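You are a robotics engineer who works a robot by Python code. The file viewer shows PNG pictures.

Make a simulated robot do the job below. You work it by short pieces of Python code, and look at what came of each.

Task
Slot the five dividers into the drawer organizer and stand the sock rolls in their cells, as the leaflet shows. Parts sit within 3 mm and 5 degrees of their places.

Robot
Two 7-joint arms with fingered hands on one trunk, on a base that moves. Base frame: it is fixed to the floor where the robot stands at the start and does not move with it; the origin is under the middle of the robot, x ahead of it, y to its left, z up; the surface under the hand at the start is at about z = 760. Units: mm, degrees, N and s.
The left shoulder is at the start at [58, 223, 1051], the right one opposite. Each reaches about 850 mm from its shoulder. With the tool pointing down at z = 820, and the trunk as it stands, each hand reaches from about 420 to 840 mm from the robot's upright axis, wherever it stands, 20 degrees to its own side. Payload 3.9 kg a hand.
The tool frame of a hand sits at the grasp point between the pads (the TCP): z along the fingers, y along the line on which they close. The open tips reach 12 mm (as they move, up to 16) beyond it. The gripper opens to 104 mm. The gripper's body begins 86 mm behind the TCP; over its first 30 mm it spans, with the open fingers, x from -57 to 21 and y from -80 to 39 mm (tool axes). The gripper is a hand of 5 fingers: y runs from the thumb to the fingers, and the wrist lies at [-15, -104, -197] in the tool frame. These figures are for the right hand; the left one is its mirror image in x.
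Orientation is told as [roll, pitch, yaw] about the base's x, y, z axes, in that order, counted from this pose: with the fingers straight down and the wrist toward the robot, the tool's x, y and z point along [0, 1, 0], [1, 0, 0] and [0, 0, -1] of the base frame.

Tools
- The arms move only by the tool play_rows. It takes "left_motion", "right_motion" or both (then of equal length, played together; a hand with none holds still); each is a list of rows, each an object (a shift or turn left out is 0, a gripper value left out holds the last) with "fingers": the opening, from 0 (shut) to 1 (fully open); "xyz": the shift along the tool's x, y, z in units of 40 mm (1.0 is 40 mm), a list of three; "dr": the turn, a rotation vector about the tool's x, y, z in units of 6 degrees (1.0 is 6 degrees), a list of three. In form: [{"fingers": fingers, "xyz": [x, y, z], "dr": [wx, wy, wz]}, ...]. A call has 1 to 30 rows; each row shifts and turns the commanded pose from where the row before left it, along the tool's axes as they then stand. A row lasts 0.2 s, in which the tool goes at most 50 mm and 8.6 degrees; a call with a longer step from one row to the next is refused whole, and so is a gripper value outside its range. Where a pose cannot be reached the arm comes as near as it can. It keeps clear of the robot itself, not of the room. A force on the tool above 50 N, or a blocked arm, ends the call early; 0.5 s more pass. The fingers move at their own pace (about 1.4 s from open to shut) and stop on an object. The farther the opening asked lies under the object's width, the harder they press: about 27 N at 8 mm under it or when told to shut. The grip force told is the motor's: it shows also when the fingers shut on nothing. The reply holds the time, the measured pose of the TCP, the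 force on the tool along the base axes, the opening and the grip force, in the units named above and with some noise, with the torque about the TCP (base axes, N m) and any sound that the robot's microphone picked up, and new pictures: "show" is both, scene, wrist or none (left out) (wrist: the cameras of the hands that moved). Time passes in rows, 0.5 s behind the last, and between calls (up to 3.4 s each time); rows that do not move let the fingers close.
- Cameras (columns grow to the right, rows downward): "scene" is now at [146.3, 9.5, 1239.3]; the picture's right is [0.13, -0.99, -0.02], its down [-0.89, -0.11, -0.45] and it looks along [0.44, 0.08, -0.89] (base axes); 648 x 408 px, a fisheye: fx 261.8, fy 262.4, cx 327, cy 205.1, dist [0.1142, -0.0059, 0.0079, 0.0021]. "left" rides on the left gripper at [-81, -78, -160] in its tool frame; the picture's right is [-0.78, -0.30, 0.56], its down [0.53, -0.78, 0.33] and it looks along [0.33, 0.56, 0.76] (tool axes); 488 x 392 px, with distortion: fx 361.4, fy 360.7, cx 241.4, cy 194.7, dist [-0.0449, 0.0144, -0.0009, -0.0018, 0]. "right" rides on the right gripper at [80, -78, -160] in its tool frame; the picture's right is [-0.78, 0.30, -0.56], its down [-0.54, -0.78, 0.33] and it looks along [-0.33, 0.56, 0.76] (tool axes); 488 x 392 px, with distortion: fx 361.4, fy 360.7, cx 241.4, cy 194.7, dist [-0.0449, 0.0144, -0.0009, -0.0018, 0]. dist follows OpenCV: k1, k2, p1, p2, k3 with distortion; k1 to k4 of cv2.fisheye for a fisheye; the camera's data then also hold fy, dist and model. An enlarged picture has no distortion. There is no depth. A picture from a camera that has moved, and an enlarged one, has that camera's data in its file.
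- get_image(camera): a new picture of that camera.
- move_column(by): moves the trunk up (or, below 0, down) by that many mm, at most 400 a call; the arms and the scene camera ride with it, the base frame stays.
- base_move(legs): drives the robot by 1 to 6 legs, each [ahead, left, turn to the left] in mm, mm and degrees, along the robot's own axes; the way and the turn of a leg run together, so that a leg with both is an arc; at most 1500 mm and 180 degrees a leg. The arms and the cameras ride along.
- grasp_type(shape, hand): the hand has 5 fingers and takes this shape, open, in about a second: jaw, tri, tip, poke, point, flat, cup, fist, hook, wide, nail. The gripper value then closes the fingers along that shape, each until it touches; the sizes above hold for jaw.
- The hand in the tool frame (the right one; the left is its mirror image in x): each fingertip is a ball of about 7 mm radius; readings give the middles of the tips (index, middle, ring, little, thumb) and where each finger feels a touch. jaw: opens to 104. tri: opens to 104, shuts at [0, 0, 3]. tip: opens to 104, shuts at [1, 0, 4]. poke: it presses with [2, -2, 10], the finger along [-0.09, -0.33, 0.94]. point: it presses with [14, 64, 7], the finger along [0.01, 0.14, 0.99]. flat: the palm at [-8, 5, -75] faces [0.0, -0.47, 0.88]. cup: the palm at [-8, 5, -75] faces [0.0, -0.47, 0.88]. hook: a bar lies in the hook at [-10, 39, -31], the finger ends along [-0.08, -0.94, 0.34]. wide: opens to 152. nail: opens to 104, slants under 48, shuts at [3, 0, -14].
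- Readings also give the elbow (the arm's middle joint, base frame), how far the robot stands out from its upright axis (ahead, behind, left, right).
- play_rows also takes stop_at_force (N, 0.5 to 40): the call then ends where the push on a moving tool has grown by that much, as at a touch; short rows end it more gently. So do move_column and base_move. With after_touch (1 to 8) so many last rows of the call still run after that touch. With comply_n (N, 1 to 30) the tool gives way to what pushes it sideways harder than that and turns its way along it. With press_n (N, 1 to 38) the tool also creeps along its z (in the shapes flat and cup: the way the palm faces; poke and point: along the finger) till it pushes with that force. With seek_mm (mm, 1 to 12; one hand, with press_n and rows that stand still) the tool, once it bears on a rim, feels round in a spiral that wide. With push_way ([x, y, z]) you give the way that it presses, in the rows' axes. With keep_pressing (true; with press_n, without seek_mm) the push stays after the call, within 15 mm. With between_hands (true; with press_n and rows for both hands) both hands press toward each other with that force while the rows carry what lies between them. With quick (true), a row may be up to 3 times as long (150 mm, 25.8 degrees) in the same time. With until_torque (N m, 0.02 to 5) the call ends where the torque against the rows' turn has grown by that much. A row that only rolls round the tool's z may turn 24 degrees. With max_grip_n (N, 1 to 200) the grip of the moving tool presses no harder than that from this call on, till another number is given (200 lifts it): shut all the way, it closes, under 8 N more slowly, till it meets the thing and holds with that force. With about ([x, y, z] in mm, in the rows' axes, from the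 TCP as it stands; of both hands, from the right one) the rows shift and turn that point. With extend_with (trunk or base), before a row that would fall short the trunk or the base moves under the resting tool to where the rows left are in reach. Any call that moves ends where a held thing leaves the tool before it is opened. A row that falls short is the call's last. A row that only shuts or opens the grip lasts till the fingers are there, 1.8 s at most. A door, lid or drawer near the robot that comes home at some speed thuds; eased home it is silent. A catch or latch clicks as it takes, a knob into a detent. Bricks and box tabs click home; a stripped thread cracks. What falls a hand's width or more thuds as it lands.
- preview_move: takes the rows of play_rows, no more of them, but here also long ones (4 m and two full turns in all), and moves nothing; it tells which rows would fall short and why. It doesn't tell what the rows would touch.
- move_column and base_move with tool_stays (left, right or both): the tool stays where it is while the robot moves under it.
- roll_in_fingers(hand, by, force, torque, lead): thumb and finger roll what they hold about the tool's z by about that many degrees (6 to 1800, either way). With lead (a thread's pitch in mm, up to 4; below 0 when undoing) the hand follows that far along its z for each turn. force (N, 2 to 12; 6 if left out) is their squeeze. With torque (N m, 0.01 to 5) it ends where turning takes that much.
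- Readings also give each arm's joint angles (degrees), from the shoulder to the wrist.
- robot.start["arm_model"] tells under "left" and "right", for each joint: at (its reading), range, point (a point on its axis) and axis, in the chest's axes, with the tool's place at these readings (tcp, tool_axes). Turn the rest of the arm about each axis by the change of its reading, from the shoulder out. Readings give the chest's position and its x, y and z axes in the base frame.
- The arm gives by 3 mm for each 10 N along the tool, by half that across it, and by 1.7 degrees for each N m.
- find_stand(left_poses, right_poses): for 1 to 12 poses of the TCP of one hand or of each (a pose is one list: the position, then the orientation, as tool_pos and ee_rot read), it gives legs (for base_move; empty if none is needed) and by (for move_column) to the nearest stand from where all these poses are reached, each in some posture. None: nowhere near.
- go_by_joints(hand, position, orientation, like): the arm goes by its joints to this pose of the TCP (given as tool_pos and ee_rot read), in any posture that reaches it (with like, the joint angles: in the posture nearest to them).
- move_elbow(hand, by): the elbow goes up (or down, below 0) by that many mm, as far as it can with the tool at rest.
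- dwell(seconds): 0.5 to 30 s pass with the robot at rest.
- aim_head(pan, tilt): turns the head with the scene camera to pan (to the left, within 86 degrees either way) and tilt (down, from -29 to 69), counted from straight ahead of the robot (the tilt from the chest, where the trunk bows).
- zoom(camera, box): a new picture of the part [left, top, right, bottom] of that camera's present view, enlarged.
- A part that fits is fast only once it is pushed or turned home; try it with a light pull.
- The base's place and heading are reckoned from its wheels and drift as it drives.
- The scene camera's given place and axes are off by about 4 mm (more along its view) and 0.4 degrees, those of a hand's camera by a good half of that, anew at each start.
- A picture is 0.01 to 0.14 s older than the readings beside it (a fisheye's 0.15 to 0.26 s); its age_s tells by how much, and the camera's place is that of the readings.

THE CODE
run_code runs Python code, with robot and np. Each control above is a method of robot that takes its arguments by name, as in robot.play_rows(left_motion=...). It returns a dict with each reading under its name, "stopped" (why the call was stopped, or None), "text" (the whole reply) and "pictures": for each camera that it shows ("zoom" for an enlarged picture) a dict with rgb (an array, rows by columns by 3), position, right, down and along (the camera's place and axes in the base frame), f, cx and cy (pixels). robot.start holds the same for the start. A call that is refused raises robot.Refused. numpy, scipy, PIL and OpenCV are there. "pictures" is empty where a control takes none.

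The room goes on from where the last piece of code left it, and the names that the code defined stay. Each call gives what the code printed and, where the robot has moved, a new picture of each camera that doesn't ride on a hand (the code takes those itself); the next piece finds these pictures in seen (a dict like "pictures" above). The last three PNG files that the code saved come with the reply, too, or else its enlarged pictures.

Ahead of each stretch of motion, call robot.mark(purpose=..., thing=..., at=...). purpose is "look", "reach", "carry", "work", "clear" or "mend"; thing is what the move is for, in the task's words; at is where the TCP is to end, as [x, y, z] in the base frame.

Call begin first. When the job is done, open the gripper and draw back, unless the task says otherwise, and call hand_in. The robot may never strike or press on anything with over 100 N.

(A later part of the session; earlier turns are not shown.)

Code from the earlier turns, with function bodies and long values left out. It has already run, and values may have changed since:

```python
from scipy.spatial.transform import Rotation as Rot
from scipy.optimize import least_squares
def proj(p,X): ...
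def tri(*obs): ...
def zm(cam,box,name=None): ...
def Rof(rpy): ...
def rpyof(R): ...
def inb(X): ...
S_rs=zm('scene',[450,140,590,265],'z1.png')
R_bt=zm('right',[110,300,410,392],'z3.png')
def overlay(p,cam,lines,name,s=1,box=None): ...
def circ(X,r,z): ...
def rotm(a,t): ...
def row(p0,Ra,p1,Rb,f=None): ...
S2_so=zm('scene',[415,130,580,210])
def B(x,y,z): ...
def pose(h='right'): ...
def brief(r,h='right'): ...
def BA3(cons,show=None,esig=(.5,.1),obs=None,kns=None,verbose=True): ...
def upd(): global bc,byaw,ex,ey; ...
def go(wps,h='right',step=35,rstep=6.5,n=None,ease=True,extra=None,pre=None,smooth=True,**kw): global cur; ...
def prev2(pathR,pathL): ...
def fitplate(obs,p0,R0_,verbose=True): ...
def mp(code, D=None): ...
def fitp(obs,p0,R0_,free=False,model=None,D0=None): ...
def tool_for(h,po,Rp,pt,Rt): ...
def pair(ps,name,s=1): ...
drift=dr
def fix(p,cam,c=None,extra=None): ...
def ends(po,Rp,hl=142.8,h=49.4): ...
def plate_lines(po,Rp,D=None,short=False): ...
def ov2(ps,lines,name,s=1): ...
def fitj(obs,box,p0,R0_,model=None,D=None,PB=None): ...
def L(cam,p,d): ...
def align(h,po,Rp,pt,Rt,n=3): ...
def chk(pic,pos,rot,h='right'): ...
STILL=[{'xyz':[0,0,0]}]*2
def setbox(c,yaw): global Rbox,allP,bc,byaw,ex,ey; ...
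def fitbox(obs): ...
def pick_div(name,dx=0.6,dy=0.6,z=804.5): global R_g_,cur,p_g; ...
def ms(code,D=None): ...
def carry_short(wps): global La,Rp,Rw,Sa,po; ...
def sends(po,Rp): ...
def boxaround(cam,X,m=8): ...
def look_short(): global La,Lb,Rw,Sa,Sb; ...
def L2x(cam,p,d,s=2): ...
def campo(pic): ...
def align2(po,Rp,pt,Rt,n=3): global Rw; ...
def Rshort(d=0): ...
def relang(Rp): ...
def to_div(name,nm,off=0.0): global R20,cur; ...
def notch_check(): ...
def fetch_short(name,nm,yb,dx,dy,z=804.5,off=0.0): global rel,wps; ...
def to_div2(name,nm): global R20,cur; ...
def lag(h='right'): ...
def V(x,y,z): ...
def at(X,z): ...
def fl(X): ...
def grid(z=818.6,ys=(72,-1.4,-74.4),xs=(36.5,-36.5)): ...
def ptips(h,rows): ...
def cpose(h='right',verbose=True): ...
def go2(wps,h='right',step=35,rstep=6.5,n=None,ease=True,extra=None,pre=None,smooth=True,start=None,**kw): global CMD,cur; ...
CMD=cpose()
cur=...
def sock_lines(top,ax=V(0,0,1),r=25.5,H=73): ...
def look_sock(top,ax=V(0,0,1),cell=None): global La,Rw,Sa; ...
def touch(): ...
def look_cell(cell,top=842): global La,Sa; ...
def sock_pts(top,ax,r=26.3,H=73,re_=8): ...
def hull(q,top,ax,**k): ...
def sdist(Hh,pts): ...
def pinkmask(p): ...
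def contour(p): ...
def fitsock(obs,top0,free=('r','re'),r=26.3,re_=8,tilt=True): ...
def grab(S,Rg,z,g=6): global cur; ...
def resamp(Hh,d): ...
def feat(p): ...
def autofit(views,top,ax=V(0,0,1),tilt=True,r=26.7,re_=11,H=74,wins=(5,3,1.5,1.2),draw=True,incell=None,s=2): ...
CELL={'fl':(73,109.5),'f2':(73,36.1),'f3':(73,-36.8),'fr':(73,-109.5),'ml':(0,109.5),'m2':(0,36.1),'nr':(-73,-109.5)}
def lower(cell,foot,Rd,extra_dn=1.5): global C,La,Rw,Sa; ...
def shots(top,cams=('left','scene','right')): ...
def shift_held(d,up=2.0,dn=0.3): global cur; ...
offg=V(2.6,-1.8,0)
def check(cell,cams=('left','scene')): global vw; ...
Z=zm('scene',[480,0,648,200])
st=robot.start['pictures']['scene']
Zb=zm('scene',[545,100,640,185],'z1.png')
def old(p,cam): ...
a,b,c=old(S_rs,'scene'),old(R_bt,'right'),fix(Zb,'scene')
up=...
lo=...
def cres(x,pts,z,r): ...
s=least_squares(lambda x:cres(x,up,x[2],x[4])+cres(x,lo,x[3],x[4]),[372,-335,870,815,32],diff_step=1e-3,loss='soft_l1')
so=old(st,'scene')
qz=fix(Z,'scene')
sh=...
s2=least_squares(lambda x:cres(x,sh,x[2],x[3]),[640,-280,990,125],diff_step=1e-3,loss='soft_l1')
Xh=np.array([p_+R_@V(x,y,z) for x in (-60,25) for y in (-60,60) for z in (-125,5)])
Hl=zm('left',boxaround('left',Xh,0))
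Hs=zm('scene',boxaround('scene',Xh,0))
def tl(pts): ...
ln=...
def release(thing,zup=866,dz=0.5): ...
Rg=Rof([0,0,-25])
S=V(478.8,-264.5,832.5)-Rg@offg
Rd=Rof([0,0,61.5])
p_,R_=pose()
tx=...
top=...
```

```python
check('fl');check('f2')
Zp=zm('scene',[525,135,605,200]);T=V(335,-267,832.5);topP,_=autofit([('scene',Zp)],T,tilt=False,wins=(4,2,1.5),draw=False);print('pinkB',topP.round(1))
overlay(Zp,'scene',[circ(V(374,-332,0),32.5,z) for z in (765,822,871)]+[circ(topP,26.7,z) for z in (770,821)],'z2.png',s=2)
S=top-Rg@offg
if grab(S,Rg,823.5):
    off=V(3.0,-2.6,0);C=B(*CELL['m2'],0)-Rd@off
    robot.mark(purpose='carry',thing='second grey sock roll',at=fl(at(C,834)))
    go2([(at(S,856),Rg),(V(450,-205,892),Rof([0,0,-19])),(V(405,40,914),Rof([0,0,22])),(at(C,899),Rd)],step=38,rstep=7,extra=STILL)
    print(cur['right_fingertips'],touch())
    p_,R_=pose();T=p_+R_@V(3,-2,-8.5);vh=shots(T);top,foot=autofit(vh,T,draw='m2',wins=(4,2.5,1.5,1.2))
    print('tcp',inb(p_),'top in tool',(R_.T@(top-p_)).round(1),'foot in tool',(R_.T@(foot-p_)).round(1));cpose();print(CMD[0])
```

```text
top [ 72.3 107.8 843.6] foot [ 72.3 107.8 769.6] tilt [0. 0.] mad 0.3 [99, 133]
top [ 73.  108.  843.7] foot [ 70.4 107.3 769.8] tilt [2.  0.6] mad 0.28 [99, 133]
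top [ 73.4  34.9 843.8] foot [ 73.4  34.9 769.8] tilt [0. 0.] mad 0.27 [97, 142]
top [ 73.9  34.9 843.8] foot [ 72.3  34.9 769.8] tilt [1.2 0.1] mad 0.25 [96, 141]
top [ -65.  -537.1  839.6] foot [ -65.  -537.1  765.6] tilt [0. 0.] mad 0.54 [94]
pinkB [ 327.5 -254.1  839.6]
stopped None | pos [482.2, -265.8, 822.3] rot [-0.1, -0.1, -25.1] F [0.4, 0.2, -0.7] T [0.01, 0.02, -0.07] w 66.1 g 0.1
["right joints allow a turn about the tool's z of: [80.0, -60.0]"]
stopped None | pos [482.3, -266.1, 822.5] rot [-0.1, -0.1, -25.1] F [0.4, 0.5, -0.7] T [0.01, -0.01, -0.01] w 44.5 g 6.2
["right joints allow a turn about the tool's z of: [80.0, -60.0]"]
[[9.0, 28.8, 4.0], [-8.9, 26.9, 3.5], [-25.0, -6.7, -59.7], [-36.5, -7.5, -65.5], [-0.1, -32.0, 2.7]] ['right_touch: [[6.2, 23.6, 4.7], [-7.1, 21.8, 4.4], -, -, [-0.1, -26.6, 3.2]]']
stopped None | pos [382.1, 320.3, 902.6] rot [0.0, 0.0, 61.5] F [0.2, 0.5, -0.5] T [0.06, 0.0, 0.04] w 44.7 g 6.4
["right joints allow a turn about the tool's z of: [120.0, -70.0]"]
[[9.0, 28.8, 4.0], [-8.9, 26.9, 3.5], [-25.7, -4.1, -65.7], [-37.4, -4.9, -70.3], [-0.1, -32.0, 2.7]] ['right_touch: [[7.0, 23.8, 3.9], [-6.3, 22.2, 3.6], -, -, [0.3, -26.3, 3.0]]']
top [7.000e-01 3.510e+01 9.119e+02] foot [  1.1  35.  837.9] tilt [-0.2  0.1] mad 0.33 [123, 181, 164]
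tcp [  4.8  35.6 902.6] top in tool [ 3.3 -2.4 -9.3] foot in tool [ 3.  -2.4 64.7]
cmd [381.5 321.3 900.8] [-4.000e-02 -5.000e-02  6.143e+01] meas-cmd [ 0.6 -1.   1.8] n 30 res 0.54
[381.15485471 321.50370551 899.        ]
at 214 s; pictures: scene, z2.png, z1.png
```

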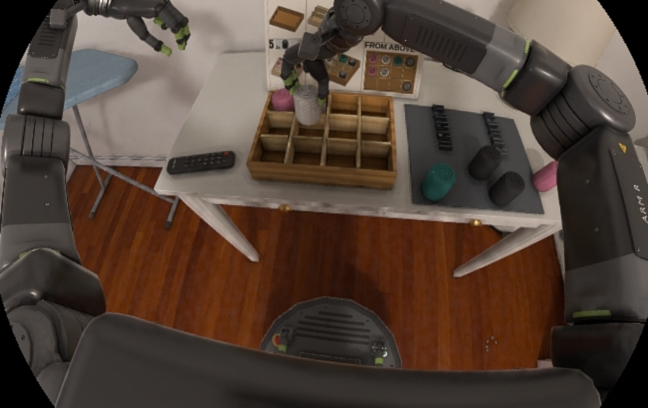

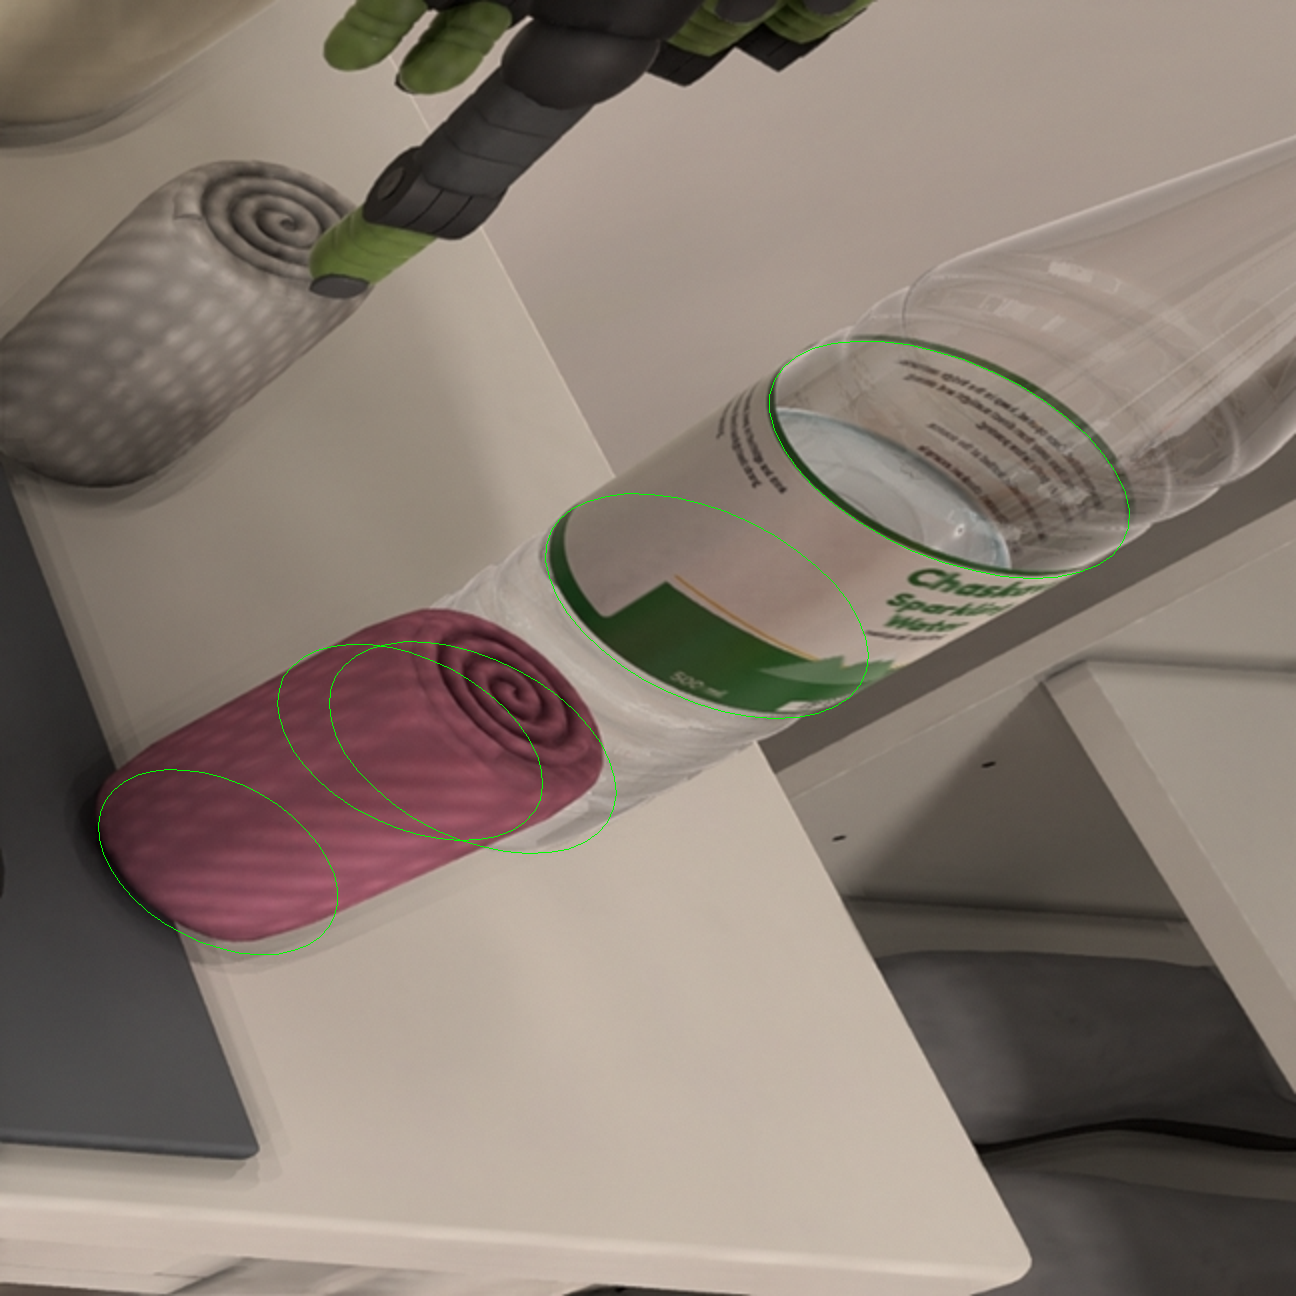

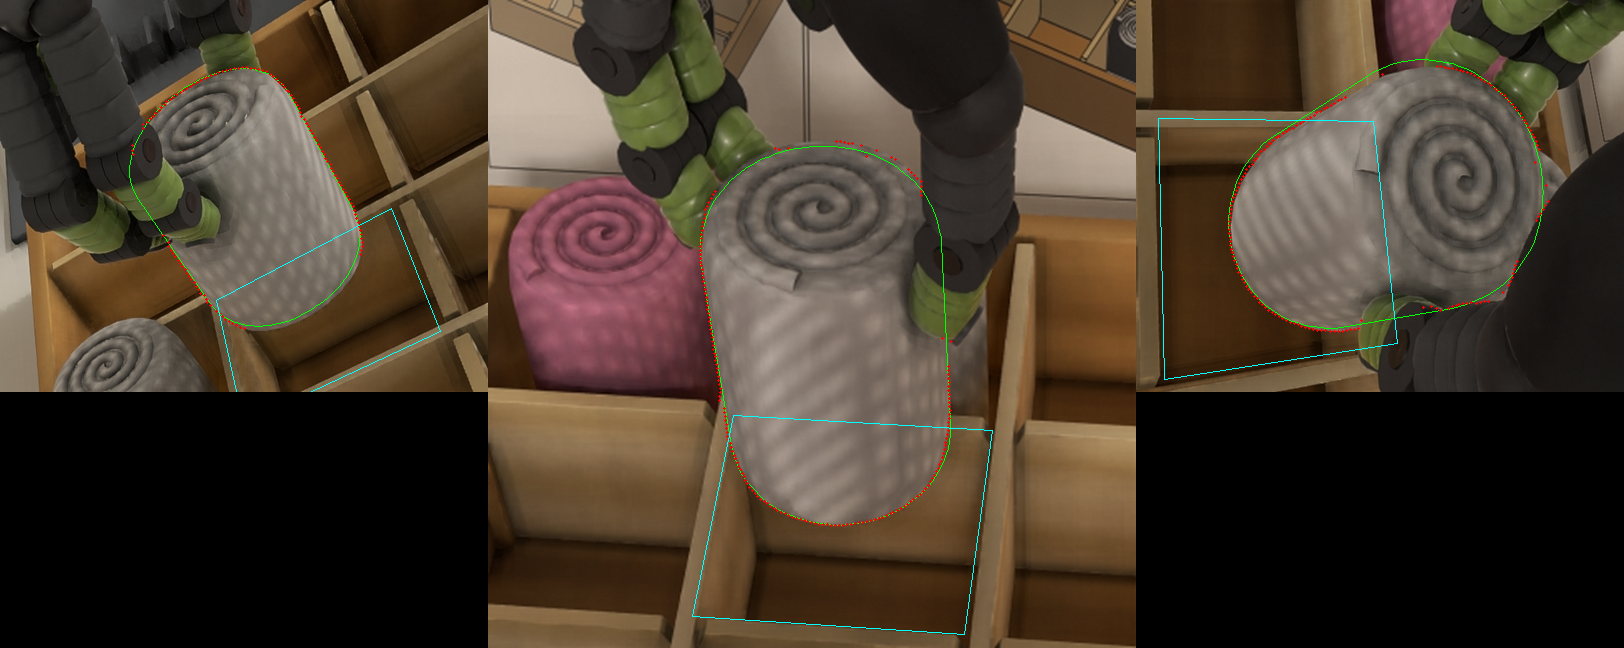

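```python
def lower(cell,foot,k=0.5,extra_dn=1.5):
    global C
    p_,R_=pose();pc,Rc=cpose('right',False);f=foot-(1-k)*(p_-pc)*V(1,1,0)
    d=(B(*CELL[cell],0)-f)*V(1,1,0);dz=768.5-(foot[2]-(p_[2]-pc[2]));C=pc+d+V(0,0,dz);print('shift',d.round(1),dz)
    go2([(C+V(0,0,35),Rc),(C-V(0,0,extra_dn),Rc)],start=(pc,Rc),n=8,ease=False,stop_at_force=2.5,extra=STILL)
    print(cur['right_fingertips'],touch(),inb(pose()[0]),inb(C))
lower('m2',foot);check('m2')
```

```text
shift [-0.8  0.5 -0. ] -67.60740638163247
stopped None | pos [380.6, 321.5, 832.9] rot [0.0, -0.1, 61.5] F [-0.4, 0.4, 0.4] T [0.0, 0.01, 0.01] w 43.3 g 6.3
["right joints allow a turn about the tool's z of: [120.0, -70.0]"]
[[9.0, 28.8, 4.0], [-8.9, 26.9, 3.5], [-25.7, -4.1, -65.7], [-37.4, -4.9, -70.3], [-0.1, -32.0, 2.7]] ['right_touch: [[8.0, 23.6, 5.1], [-7.5, 22.0, 3.7], -, -, [-0.7, -26.5, 2.1]]'] [  3.3  36.9 832.9] [  3.4  37.2 833.2]
top [-3.000e-01  3.610e+01  8.448e+02] foot [-3.000e-01  3.610e+01  7.708e+02] tilt [0. 0.] mad 0.25 [66, 109]
top [-3.000e-01  3.610e+01  8.448e+02] foot [-2.000e-01  3.620e+01  7.708e+02] tilt [-0.1 -0.1] mad 0.25 [66, 109]
at 217 s; pictures: scene, z1.png
```

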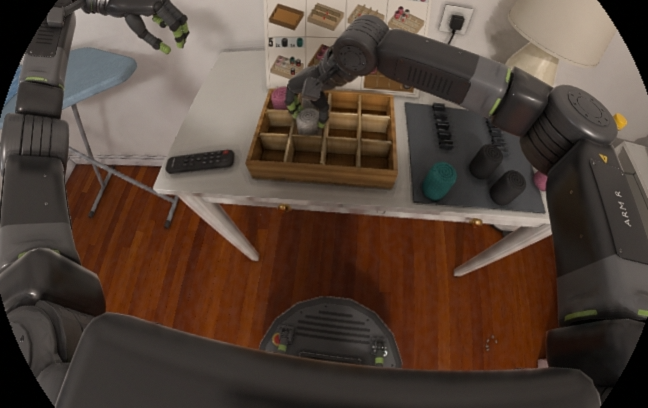

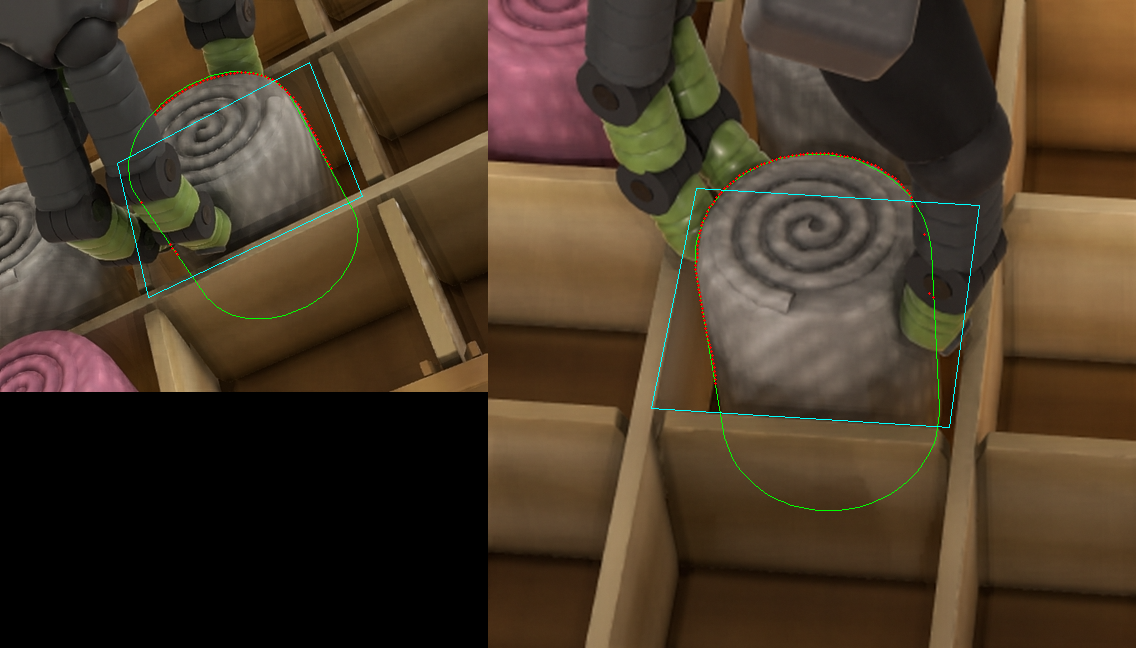

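```python
q=fix(Zp,'scene');c=contour(Zp);c=c[c[:,0]>90]
def rs(x): 
    T=V(x[0],x[1],832.6);return (sdist(hull(q,T,V(0,0,1),r=26.7,re_=11,H=74),c[::3])+0.5)*0.15
s=least_squares(rs,[335,-267],loss='soft_l1');print('pinkB',s.x.round(1),np.median(np.abs(s.fun)).round(2));TP=V(*s.x,832.6)
def Rlean(yaw,th): return Rof([0,0,yaw])@rotm([0,1,0],np.radians(-th))
hand=[((-36.5,-8,-62),8),((-41,8,-55),9),((-43,28,-62),9),((-46,20,-85),11),((-46,-10,-95),12),((-45,-35,-115),13),((-25,-7,-55),8),((-27,10,-42),9),((-28,33,-50),9),((-9,40,4),8),((-9,52,-6),10),((-10,58,-30),10),((0,-41,3),8),((0,-55,-15),11),((-3,-55,-50),16),((-15,-62,-140),40),((-15,-104,-197),55)]
def clear(p,R):
    out=[]
    for c_,r_ in hand:
        X=p+R@V(*c_);zz=np.linspace(760,978,110);rr=np.interp(zz,[760,895,950,978],[32.5,32.5,15,16])
        out.append(np.min(np.hypot(np.maximum(np.hypot(*(X[:2]-[374,-332]))-rr,0),X[2]-zz))-r_)
    return round(min(out),1),hand[int(np.argmin(out))][0]
for yaw in (30,36,42,48):
    for th in (10,14,17,20):
        R=Rlean(yaw,th);S=TP-Rof([0,0,yaw])@V(1.6,-2.2,0);print(yaw,th,clear(at(S,823),R),clear(at(S,856),R))
Rg=Rlean(42,17);S=TP-Rof([0,0,42])@V(1.6,-2.2,0);Rd=Rlean(51.5,17);p_,R_=pose()
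print(prev2([(at(p_,866),R_),(V(340,0,892),Rlean(50,9)),(V(322,-235,872),Rg),(at(S,856),Rg),(at(S,823),Rg),(V(325,-245,870),Rg),(V(345,-100,925),Rg),(B(*CELL['ml'],898),Rd),(B(*CELL['ml'],833),Rd)],[None]*9).split('\n')[0])
```

```text
pinkB [ 334.2 -263.1] 0.37
30 10 (np.float64(6.7), (-41, 8, -55)) (np.float64(12.8), (-41, 8, -55))
30 14 (np.float64(11.0), (-41, 8, -55)) (np.float64(17.4), (-41, 8, -55))
30 17 (np.float64(14.3), (-41, 8, -55)) (np.float64(20.9), (-41, 8, -55))
30 20 (np.float64(17.6), (-41, 8, -55)) (np.float64(24.5), (-41, 8, -55))
36 10 (np.float64(8.7), (-41, 8, -55)) (np.float64(14.7), (-41, 8, -55))
36 14 (np.float64(12.8), (-41, 8, -55)) (np.float64(19.2), (-41, 8, -55))
36 17 (np.float64(16.0), (-41, 8, -55)) (np.float64(22.6), (-41, 8, -55))
36 20 (np.float64(19.2), (-41, 8, -55)) (np.float64(26.0), (-41, 8, -55))
42 10 (np.float64(11.2), (-41, 8, -55)) (np.float64(17.0), (-41, 8, -55))
42 14 (np.float64(15.0), (-41, 8, -55)) (np.float64(21.2), (-41, 8, -55))
42 17 (np.float64(18.0), (-41, 8, -55)) (np.float64(24.4), (-41, 8, -55))
42 20 (np.float64(21.0), (-41, 8, -55)) (np.float64(27.7), (-41, 8, -55))
48 10 (np.float64(11.9), (-36.5, -8, -62)) (np.float64(19.6), (-36.5, -8, -62))
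48 14 (np.float64(16.4), (-36.5, -8, -62)) (np.float64(23.6), (-41, 8, -55))
48 17 (np.float64(19.8), (-36.5, -8, -62)) (np.float64(26.6), (-41, 8, -55))
48 20 (np.float64(23.0), (-41, 8, -55)) (np.float64(29.6), (-41, 8, -55))
every row is in reach
at 217 s; pictures: scene
```

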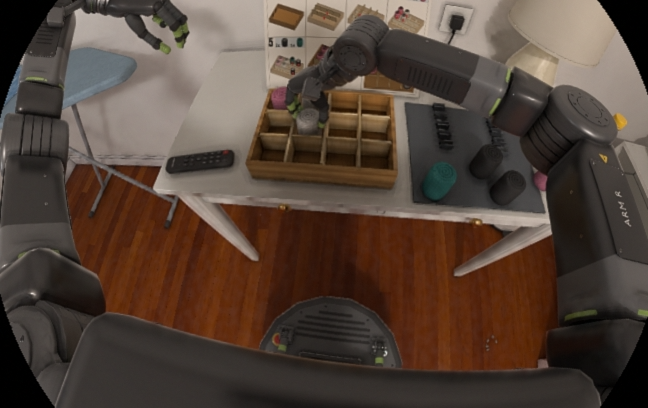

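```python
TP=V(335,-265,832.6);offl=V(1.8,-2.2,0);Rg=Rlean(42,14);S=TP-Rof([0,0,42])@offl
release('second grey sock roll',dz=0.3)
robot.mark(purpose='reach',thing='second pink sock roll',at=fl(at(S,823)))
go2([(V(362,200,884),Rlean(58,3),0.64),(V(325,-110,884),Rlean(45,13),0.64),(V(328,-238,868),Rg,0.64),(at(S,856),Rg,0.64)],start=CMD,step=38,extra=STILL[:1],show='wrist')
print(cur['right_elbow'])
vg=shots(TP,('scene','right'));top,foot=autofit(vg,TP,tilt=False,wins=(4,2,1.5,1.2));print(top.round(1))
overlay(cur['pictures']['right'],'right',[circ(TP,26.7,822)]+[circ(V(374,-332,0),32.5,z) for z in (765,822,871)],'z2.png',s=2)
Zp=zm('scene',[525,95,648,205]);overlay(Zp,'scene',[circ(V(374,-332,0),32.5,z) for z in (765,822,871)],'z3.png',s=1)
```

```text
stopped None | pos [382.1, 321.1, 865.6] rot [-0.1, -0.1, 61.5] F [0.3, -0.2, -0.2] T [0.03, 0.0, -0.01] w 67.5 g 0.0
["right joints allow a turn about the tool's z of: [120.0, -70.0]"]
stopped None | pos [338.6, -263.7, 858.3] rot [-13.9, 0.2, 42.0] F [0.2, 0.8, -0.3] T [-0.04, 0.01, -0.03] w 67.6 g 0.0
["right joints allow a turn about the tool's z of: [190.0, -140.0]"]
[-65.0, -333.2, 1048.2]
top [ -56.7 -547.6  831.5] foot [ -56.7 -547.6  757.5] tilt [0. 0.] mad 0.32 [77, 76]
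[ 336.1 -264.4  831.5]
at 225 s; pictures: scene, z1.png, z2.png, z3.png
```

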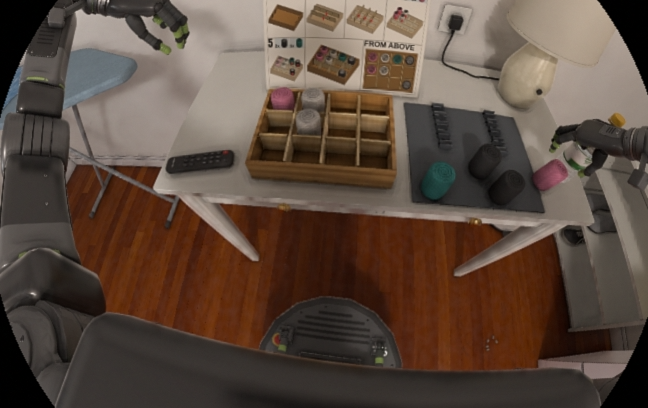

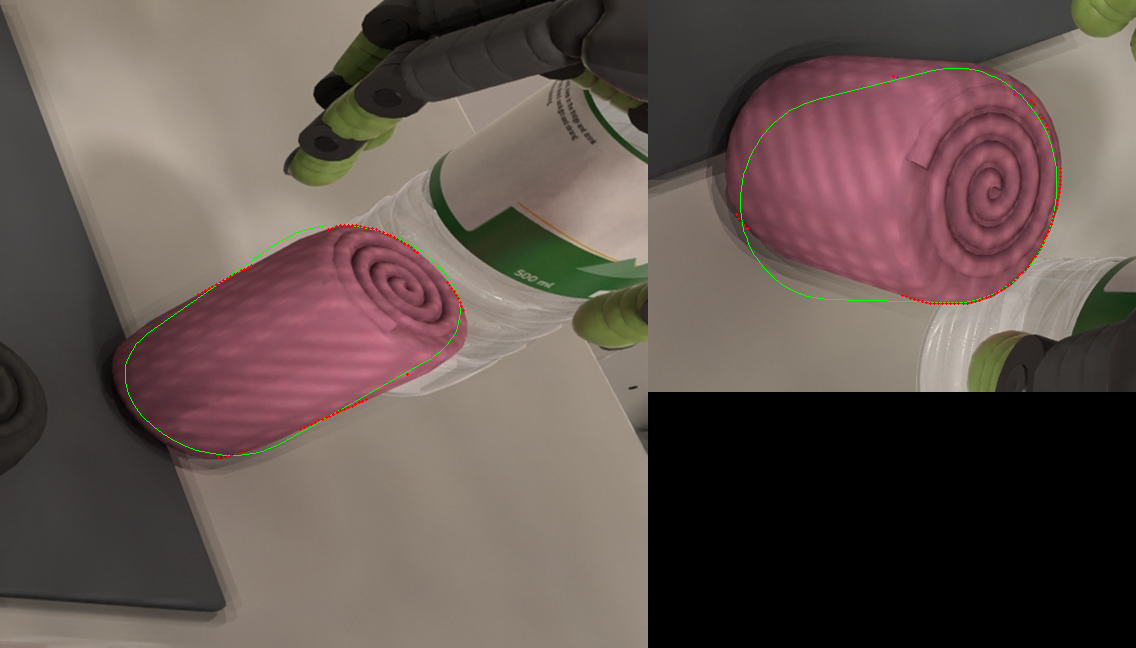

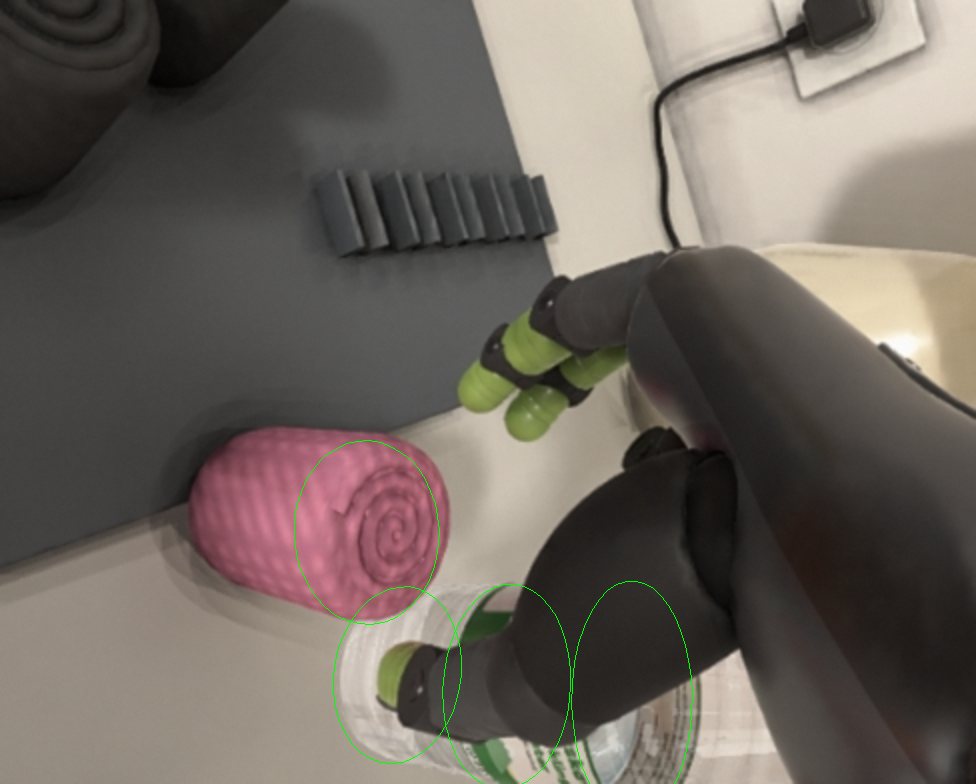

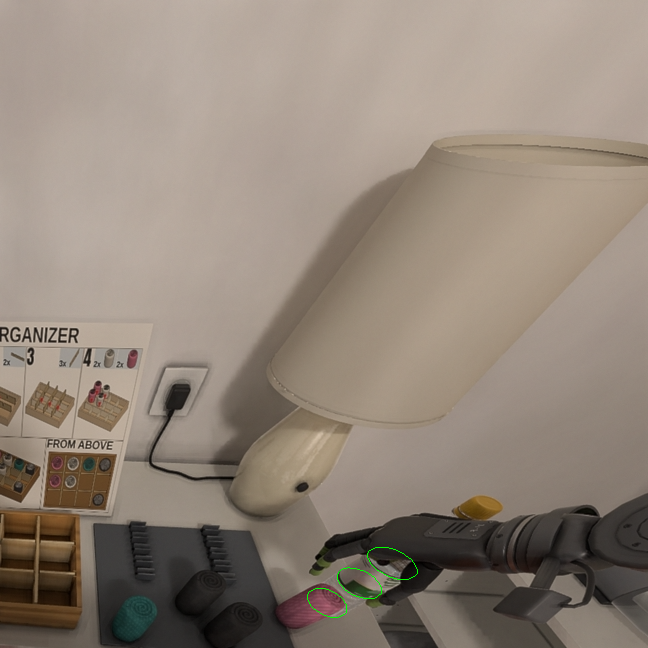

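```python
obs=[(fix(p,c),contour(p)[::3]) for c,p in vg]
def rs(x):
    T=x[:3];ax=V(x[3],x[4],1)
    return np.concatenate([(sdist(hull(q,T,ax,r=26.7,re_=11,H=74),pts)+0.5)*((T-q['position'])@q['along'])/q['f'] for q,pts in obs])
s=least_squares(rs,[336,-268,833,0,-0.15],loss='soft_l1',f_scale=0.5,x_scale=[1,1,1,.02,.02]);print(s.x.round(3),np.median(np.abs(s.fun)))
top,foot=autofit(vg,s.x[:3],V(s.x[3],s.x[4],1),wins=(2,1.5,1.2));print(top.round(1),foot.round(1))
axP=(top-foot)/74;print(axP,np.degrees(np.arccos(axP[2])),np.degrees(np.arctan2(axP[1],axP[0])))
```

```text
[ 3.31866e+02 -2.65453e+02  8.35918e+02  6.00000e-03 -2.08000e-01] 0.3855488680296537
top [ -62.  -547.5  835.9] foot [ -60.4 -534.   763.2] tilt [ -1.  -10.6] mad 0.21 [213, 180]
[ 330.7 -264.4  835.9] [ 332.  -250.9  763.2]
[-0.01753826 -0.18231762  0.98308326] 10.553830543076751 -95.49472823164054
at 225 s; pictures: z1.png
```

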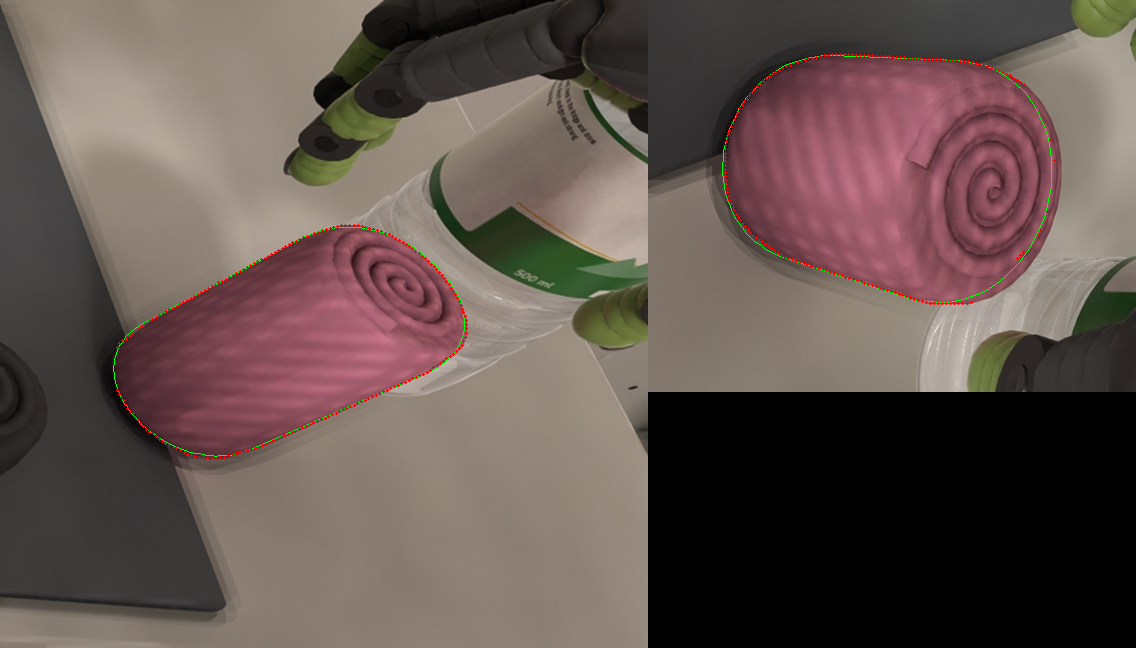

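```python
TP=V(331.5,-265.0,836.0);axP=V(-0.008,-0.193,1);axP/=np.linalg.norm(axP)
def grip_for(top,ax,yaw,rel,depth=9.5):
    h=V(np.cos(np.radians(yaw)),np.sin(np.radians(yaw)),0);y=h-ax*(h@ax);y/=np.linalg.norm(y);z=-ax;x=np.cross(y,z);Rs=np.stack([x,y,z],1)
    return top-Rs@V(2.8-4*np.sin(np.radians(rel)),-2.2,-depth),Rs@rotm([0,1,0],np.radians(-rel)),Rs
for yaw in (42,48,54,60):
    for rel in (12,15,18,21):
        p,R,Rs=grip_for(TP,axP,yaw,rel);print(yaw,rel,rpyof(R).round(1),clear(p,R),clear(p+V(0,0,25),R))
```

```text
42 12 [-4.1 -7.5 41. ] (np.float64(2.3), (-41, 8, -55)) (np.float64(6.2), (-41, 8, -55))
42 15 [-7.1 -7.5 41. ] (np.float64(5.2), (-41, 8, -55)) (np.float64(9.7), (-41, 8, -55))
42 18 [-10.1  -7.5  41. ] (np.float64(8.3), (-41, 8, -55)) (np.float64(13.2), (-41, 8, -55))
42 21 [-13.1  -7.5  41. ] (np.float64(11.6), (-41, 8, -55)) (np.float64(16.7), (-41, 8, -55))
48 12 [-4.9 -8.3 47. ] (np.float64(2.0), (-46, -10, -95)) (np.float64(8.6), (-41, 8, -55))
48 15 [-7.9 -8.3 47. ] (np.float64(7.3), (-41, 8, -55)) (np.float64(11.8), (-41, 8, -55))
48 18 [-10.9  -8.3  47. ] (np.float64(10.2), (-41, 8, -55)) (np.float64(15.1), (-41, 8, -55))
48 21 [-13.9  -8.3  47. ] (np.float64(13.3), (-41, 8, -55)) (np.float64(18.5), (-41, 8, -55))
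54 12 [-5.8 -9.  53. ] (np.float64(1.5), (-46, -10, -95)) (np.float64(9.1), (-46, -10, -95))
54 15 [-8.8 -9.  53. ] (np.float64(7.1), (-46, -10, -95)) (np.float64(14.1), (-36.5, -8, -62))
54 18 [-11.8  -9.   53. ] (np.float64(11.9), (-36.5, -8, -62)) (np.float64(17.3), (-41, 8, -55))
54 21 [-14.8  -9.   53. ] (np.float64(15.2), (-41, 8, -55)) (np.float64(20.4), (-41, 8, -55))
60 12 [-6.8 -9.6 59.1] (np.float64(1.6), (-46, -10, -95)) (np.float64(9.1), (-46, -10, -95))
60 15 [-9.8 -9.6 59.1] (np.float64(6.9), (-46, -10, -95)) (np.float64(14.3), (-36.5, -8, -62))
60 18 [-12.8  -9.6  59.1] (np.float64(11.9), (-36.5, -8, -62)) (np.float64(17.9), (-36.5, -8, -62))
60 21 [-15.8  -9.6  59.1] (np.float64(15.3), (-36.5, -8, -62)) (np.float64(21.5), (-36.5, -8, -62))
at 225 s; pictures: none, as the robot has not moved
```

```python
pg,Rg,Rs_=grip_for(TP,axP,50,20,depth=11);print(pg.round(1),rpyof(Rg).round(1),clear(pg,Rg),clear(pg+26*axP,Rg))
Rrel=Rs_.T@Rg
Rd=Rof([0,0,49.5])@Rrel
print(prev2([(pg+26*axP,Rg),(pg,Rg),(pg+V(-6,12,40),Rg),(V(345,-120,925),Rg),(B(*CELL['ml'],898),Rd),(B(*CELL['ml'],830),Rd)],[None]*6).split('\n')[0])
robot.mark(purpose='reach',thing='second pink sock roll',at=fl(pg))
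go2([(pg+26*axP,Rg),(pg,Rg)],n=7,ease=False,stop_at_force=3)
if cur['stopped'] is None:
    cur=robot.play_rows(right_motion=[{'fingers':0.3}],max_grip_n=6,show='wrist');brief(cur);print(cur['right_fingertips'],touch())
vg=shots(TP,('scene','right'));top,foot=autofit(vg,TP,axP,wins=(4,2,1.5,1.2));print(top.round(1),foot.round(1))
Rw=robot.get_image(camera='right')['pictures']['right']
overlay(Rw,'right',[circ(V(374,-332,0),32.5,z) for z in (765,822,871)],'z2.png',s=2)
```

```text
[ 334.1 -262.2  825.4] [-13.2  -8.6  49. ] (np.float64(13.1), (-41, 8, -55)) (np.float64(13.7), (-41, 8, -55))
every row is in reach
stopped None | pos [332.0, -261.4, 824.7] rot [-13.1, -8.3, 48.8] F [-0.2, -0.5, -0.6] T [-0.01, 0.03, 0.02] w 67.6 g 0.1
["right joints allow a turn about the tool's z of: [20.0, -130.0]"]
stopped None | pos [332.0, -261.6, 825.1] rot [-13.2, -8.3, 48.8] F [0.0, -0.5, 1.1] T [0.03, -0.01, 0.01] w 44.4 g 5.7
["right joints allow a turn about the tool's z of: [20.0, -130.0]"]
[[9.0, 29.0, 4.1], [-8.2, 27.4, 3.7], [-24.8, -8.4, -60.2], [-35.5, -7.4, -66.3], [0.5, -31.5, 2.8]] ['right_touch: [[7.8, 23.9, 4.6], [-6.8, 23.5, 2.6], -, -, [1.2, -25.9, 3.1]]']
top [ -61.3 -548.   836. ] foot [ -60.9 -533.9  763.4] tilt [ -0.1 -11.1] mad 0.22 [191, 201]
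[ 331.5 -264.9  836. ] [ 331.5 -250.8  763.4]
at 228 s; pictures: scene, z1.png, z2.png
```

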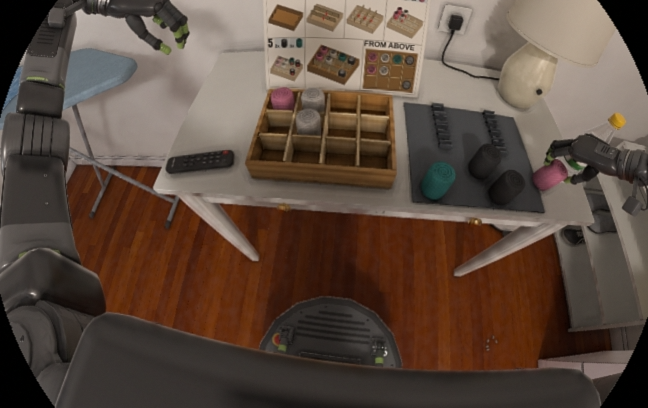

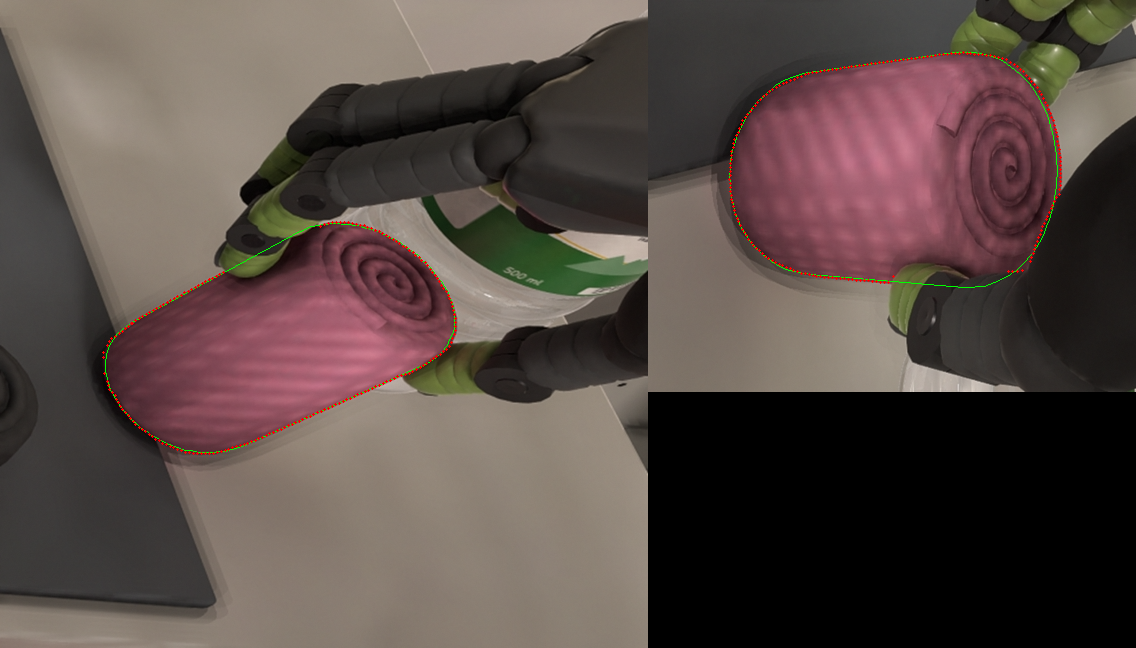

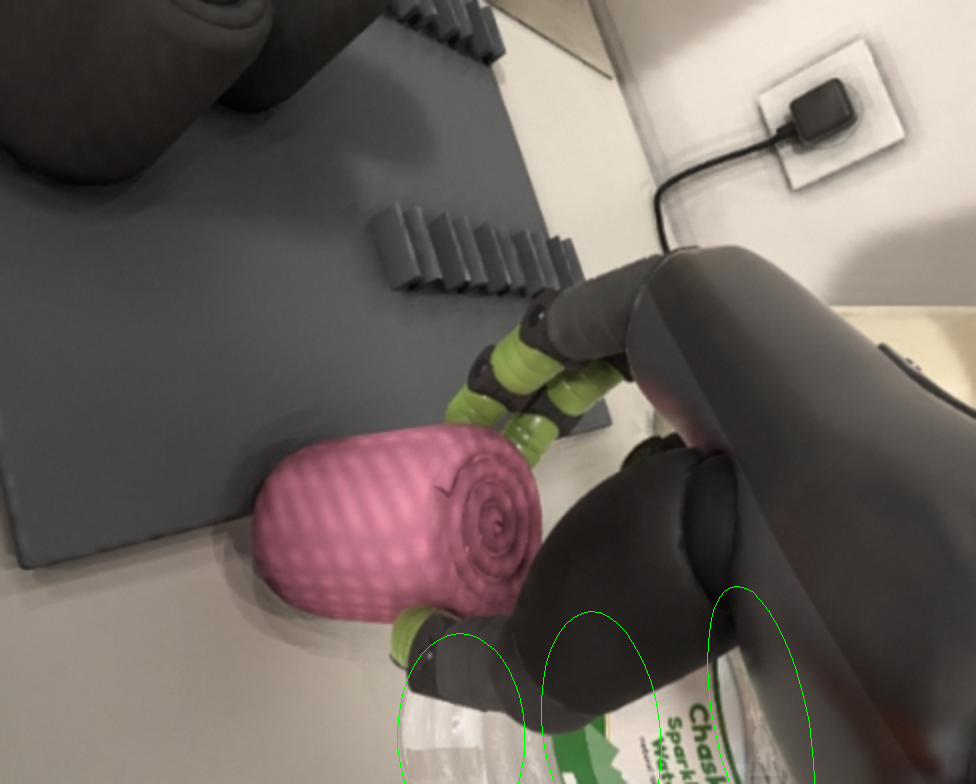

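```python
p_,R_=pose();ft=R_.T@(foot-p_);at_=R_.T@(top-foot)/74;tt=R_.T@(top-p_)
def upright(Rnom,a_tool):
    a=Rnom@a_tool;v=np.cross(a,[0,0,1]);return Rot.from_rotvec(v/np.linalg.norm(v)*np.arctan2(np.linalg.norm(v),a[2])).as_matrix()@Rnom
Rd=upright(Rof([0,0,49.5])@Rrel,at_);print(rpyof(Rd))
C=B(*CELL['ml'],769)-Rd@ft;print(C,ft,tt)
robot.mark(purpose='carry',thing='second pink sock roll',at=fl(C))
Rm=Rot.from_rotvec(0.5*Rot.from_matrix(Rd@Rg.T).as_rotvec()).as_matrix()@Rg
go2([(pg+V(-6,12,42),Rg),(V(332,-175,914),Rm),(V(350,100,928),Rd),(V(372,350,921),Rd),(at(C,910),Rd),(at(C,894),Rd)],step=38,extra=STILL)
print(cur['right_fingertips'],touch())
p_,R_=pose();T=p_+R_@tt;vh=shots(T);top,foot=autofit(vh,T,draw='ml',wins=(4,2.5,1.5,1.2))
print('tcp',inb(p_),'top in tool',(R_.T@(top-p_)).round(1),'foot in tool',(R_.T@(foot-p_)).round(1));cpose();print(CMD[0])
```

```text
[-20.35245427   0.05346449  49.49983556]
[375.85930106 395.1603347  831.64504979] [21.47354726 -1.14896384 58.85184142] [ -4.26320813  -1.21801555 -10.52837661]
stopped None | pos [375.8, 397.4, 893.0] rot [-20.2, 0.0, 49.7] F [-0.1, -0.6, -0.8] T [0.01, 0.04, 0.0] w 44.6 g 6.1
["right joints allow a turn about the tool's z of: [60.0, -70.0]"]
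[[9.0, 29.0, 4.1], [-8.2, 27.4, 3.7], [-25.4, -4.7, -64.8], [-37.2, -6.4, -70.6], [0.5, -31.5, 2.8]] ['right_touch: [[7.1, 24.1, 4.7], [-7.0, 22.7, 4.1], -, -, [0.2, -25.9, 3.7]]']
top [ -2.3 109.1 903.7] foot [ -2.2 108.7 829.7] tilt [-0.   0.3] mad 0.2 [99, 3, 209]
tcp [6.000e-01 1.129e+02 8.930e+02] top in tool [-4.1 -4.7 -9.9] foot in tool [21.2 -4.9 59.6]
cmd [375.9 395.2 892.5] [-20.51   0.23  49.48] meas-cmd [-0.1  2.2  0.5] n 25 res 0.82
[375.85930106 395.1603347  894.        ]
at 234 s; pictures: scene, z1.png
```

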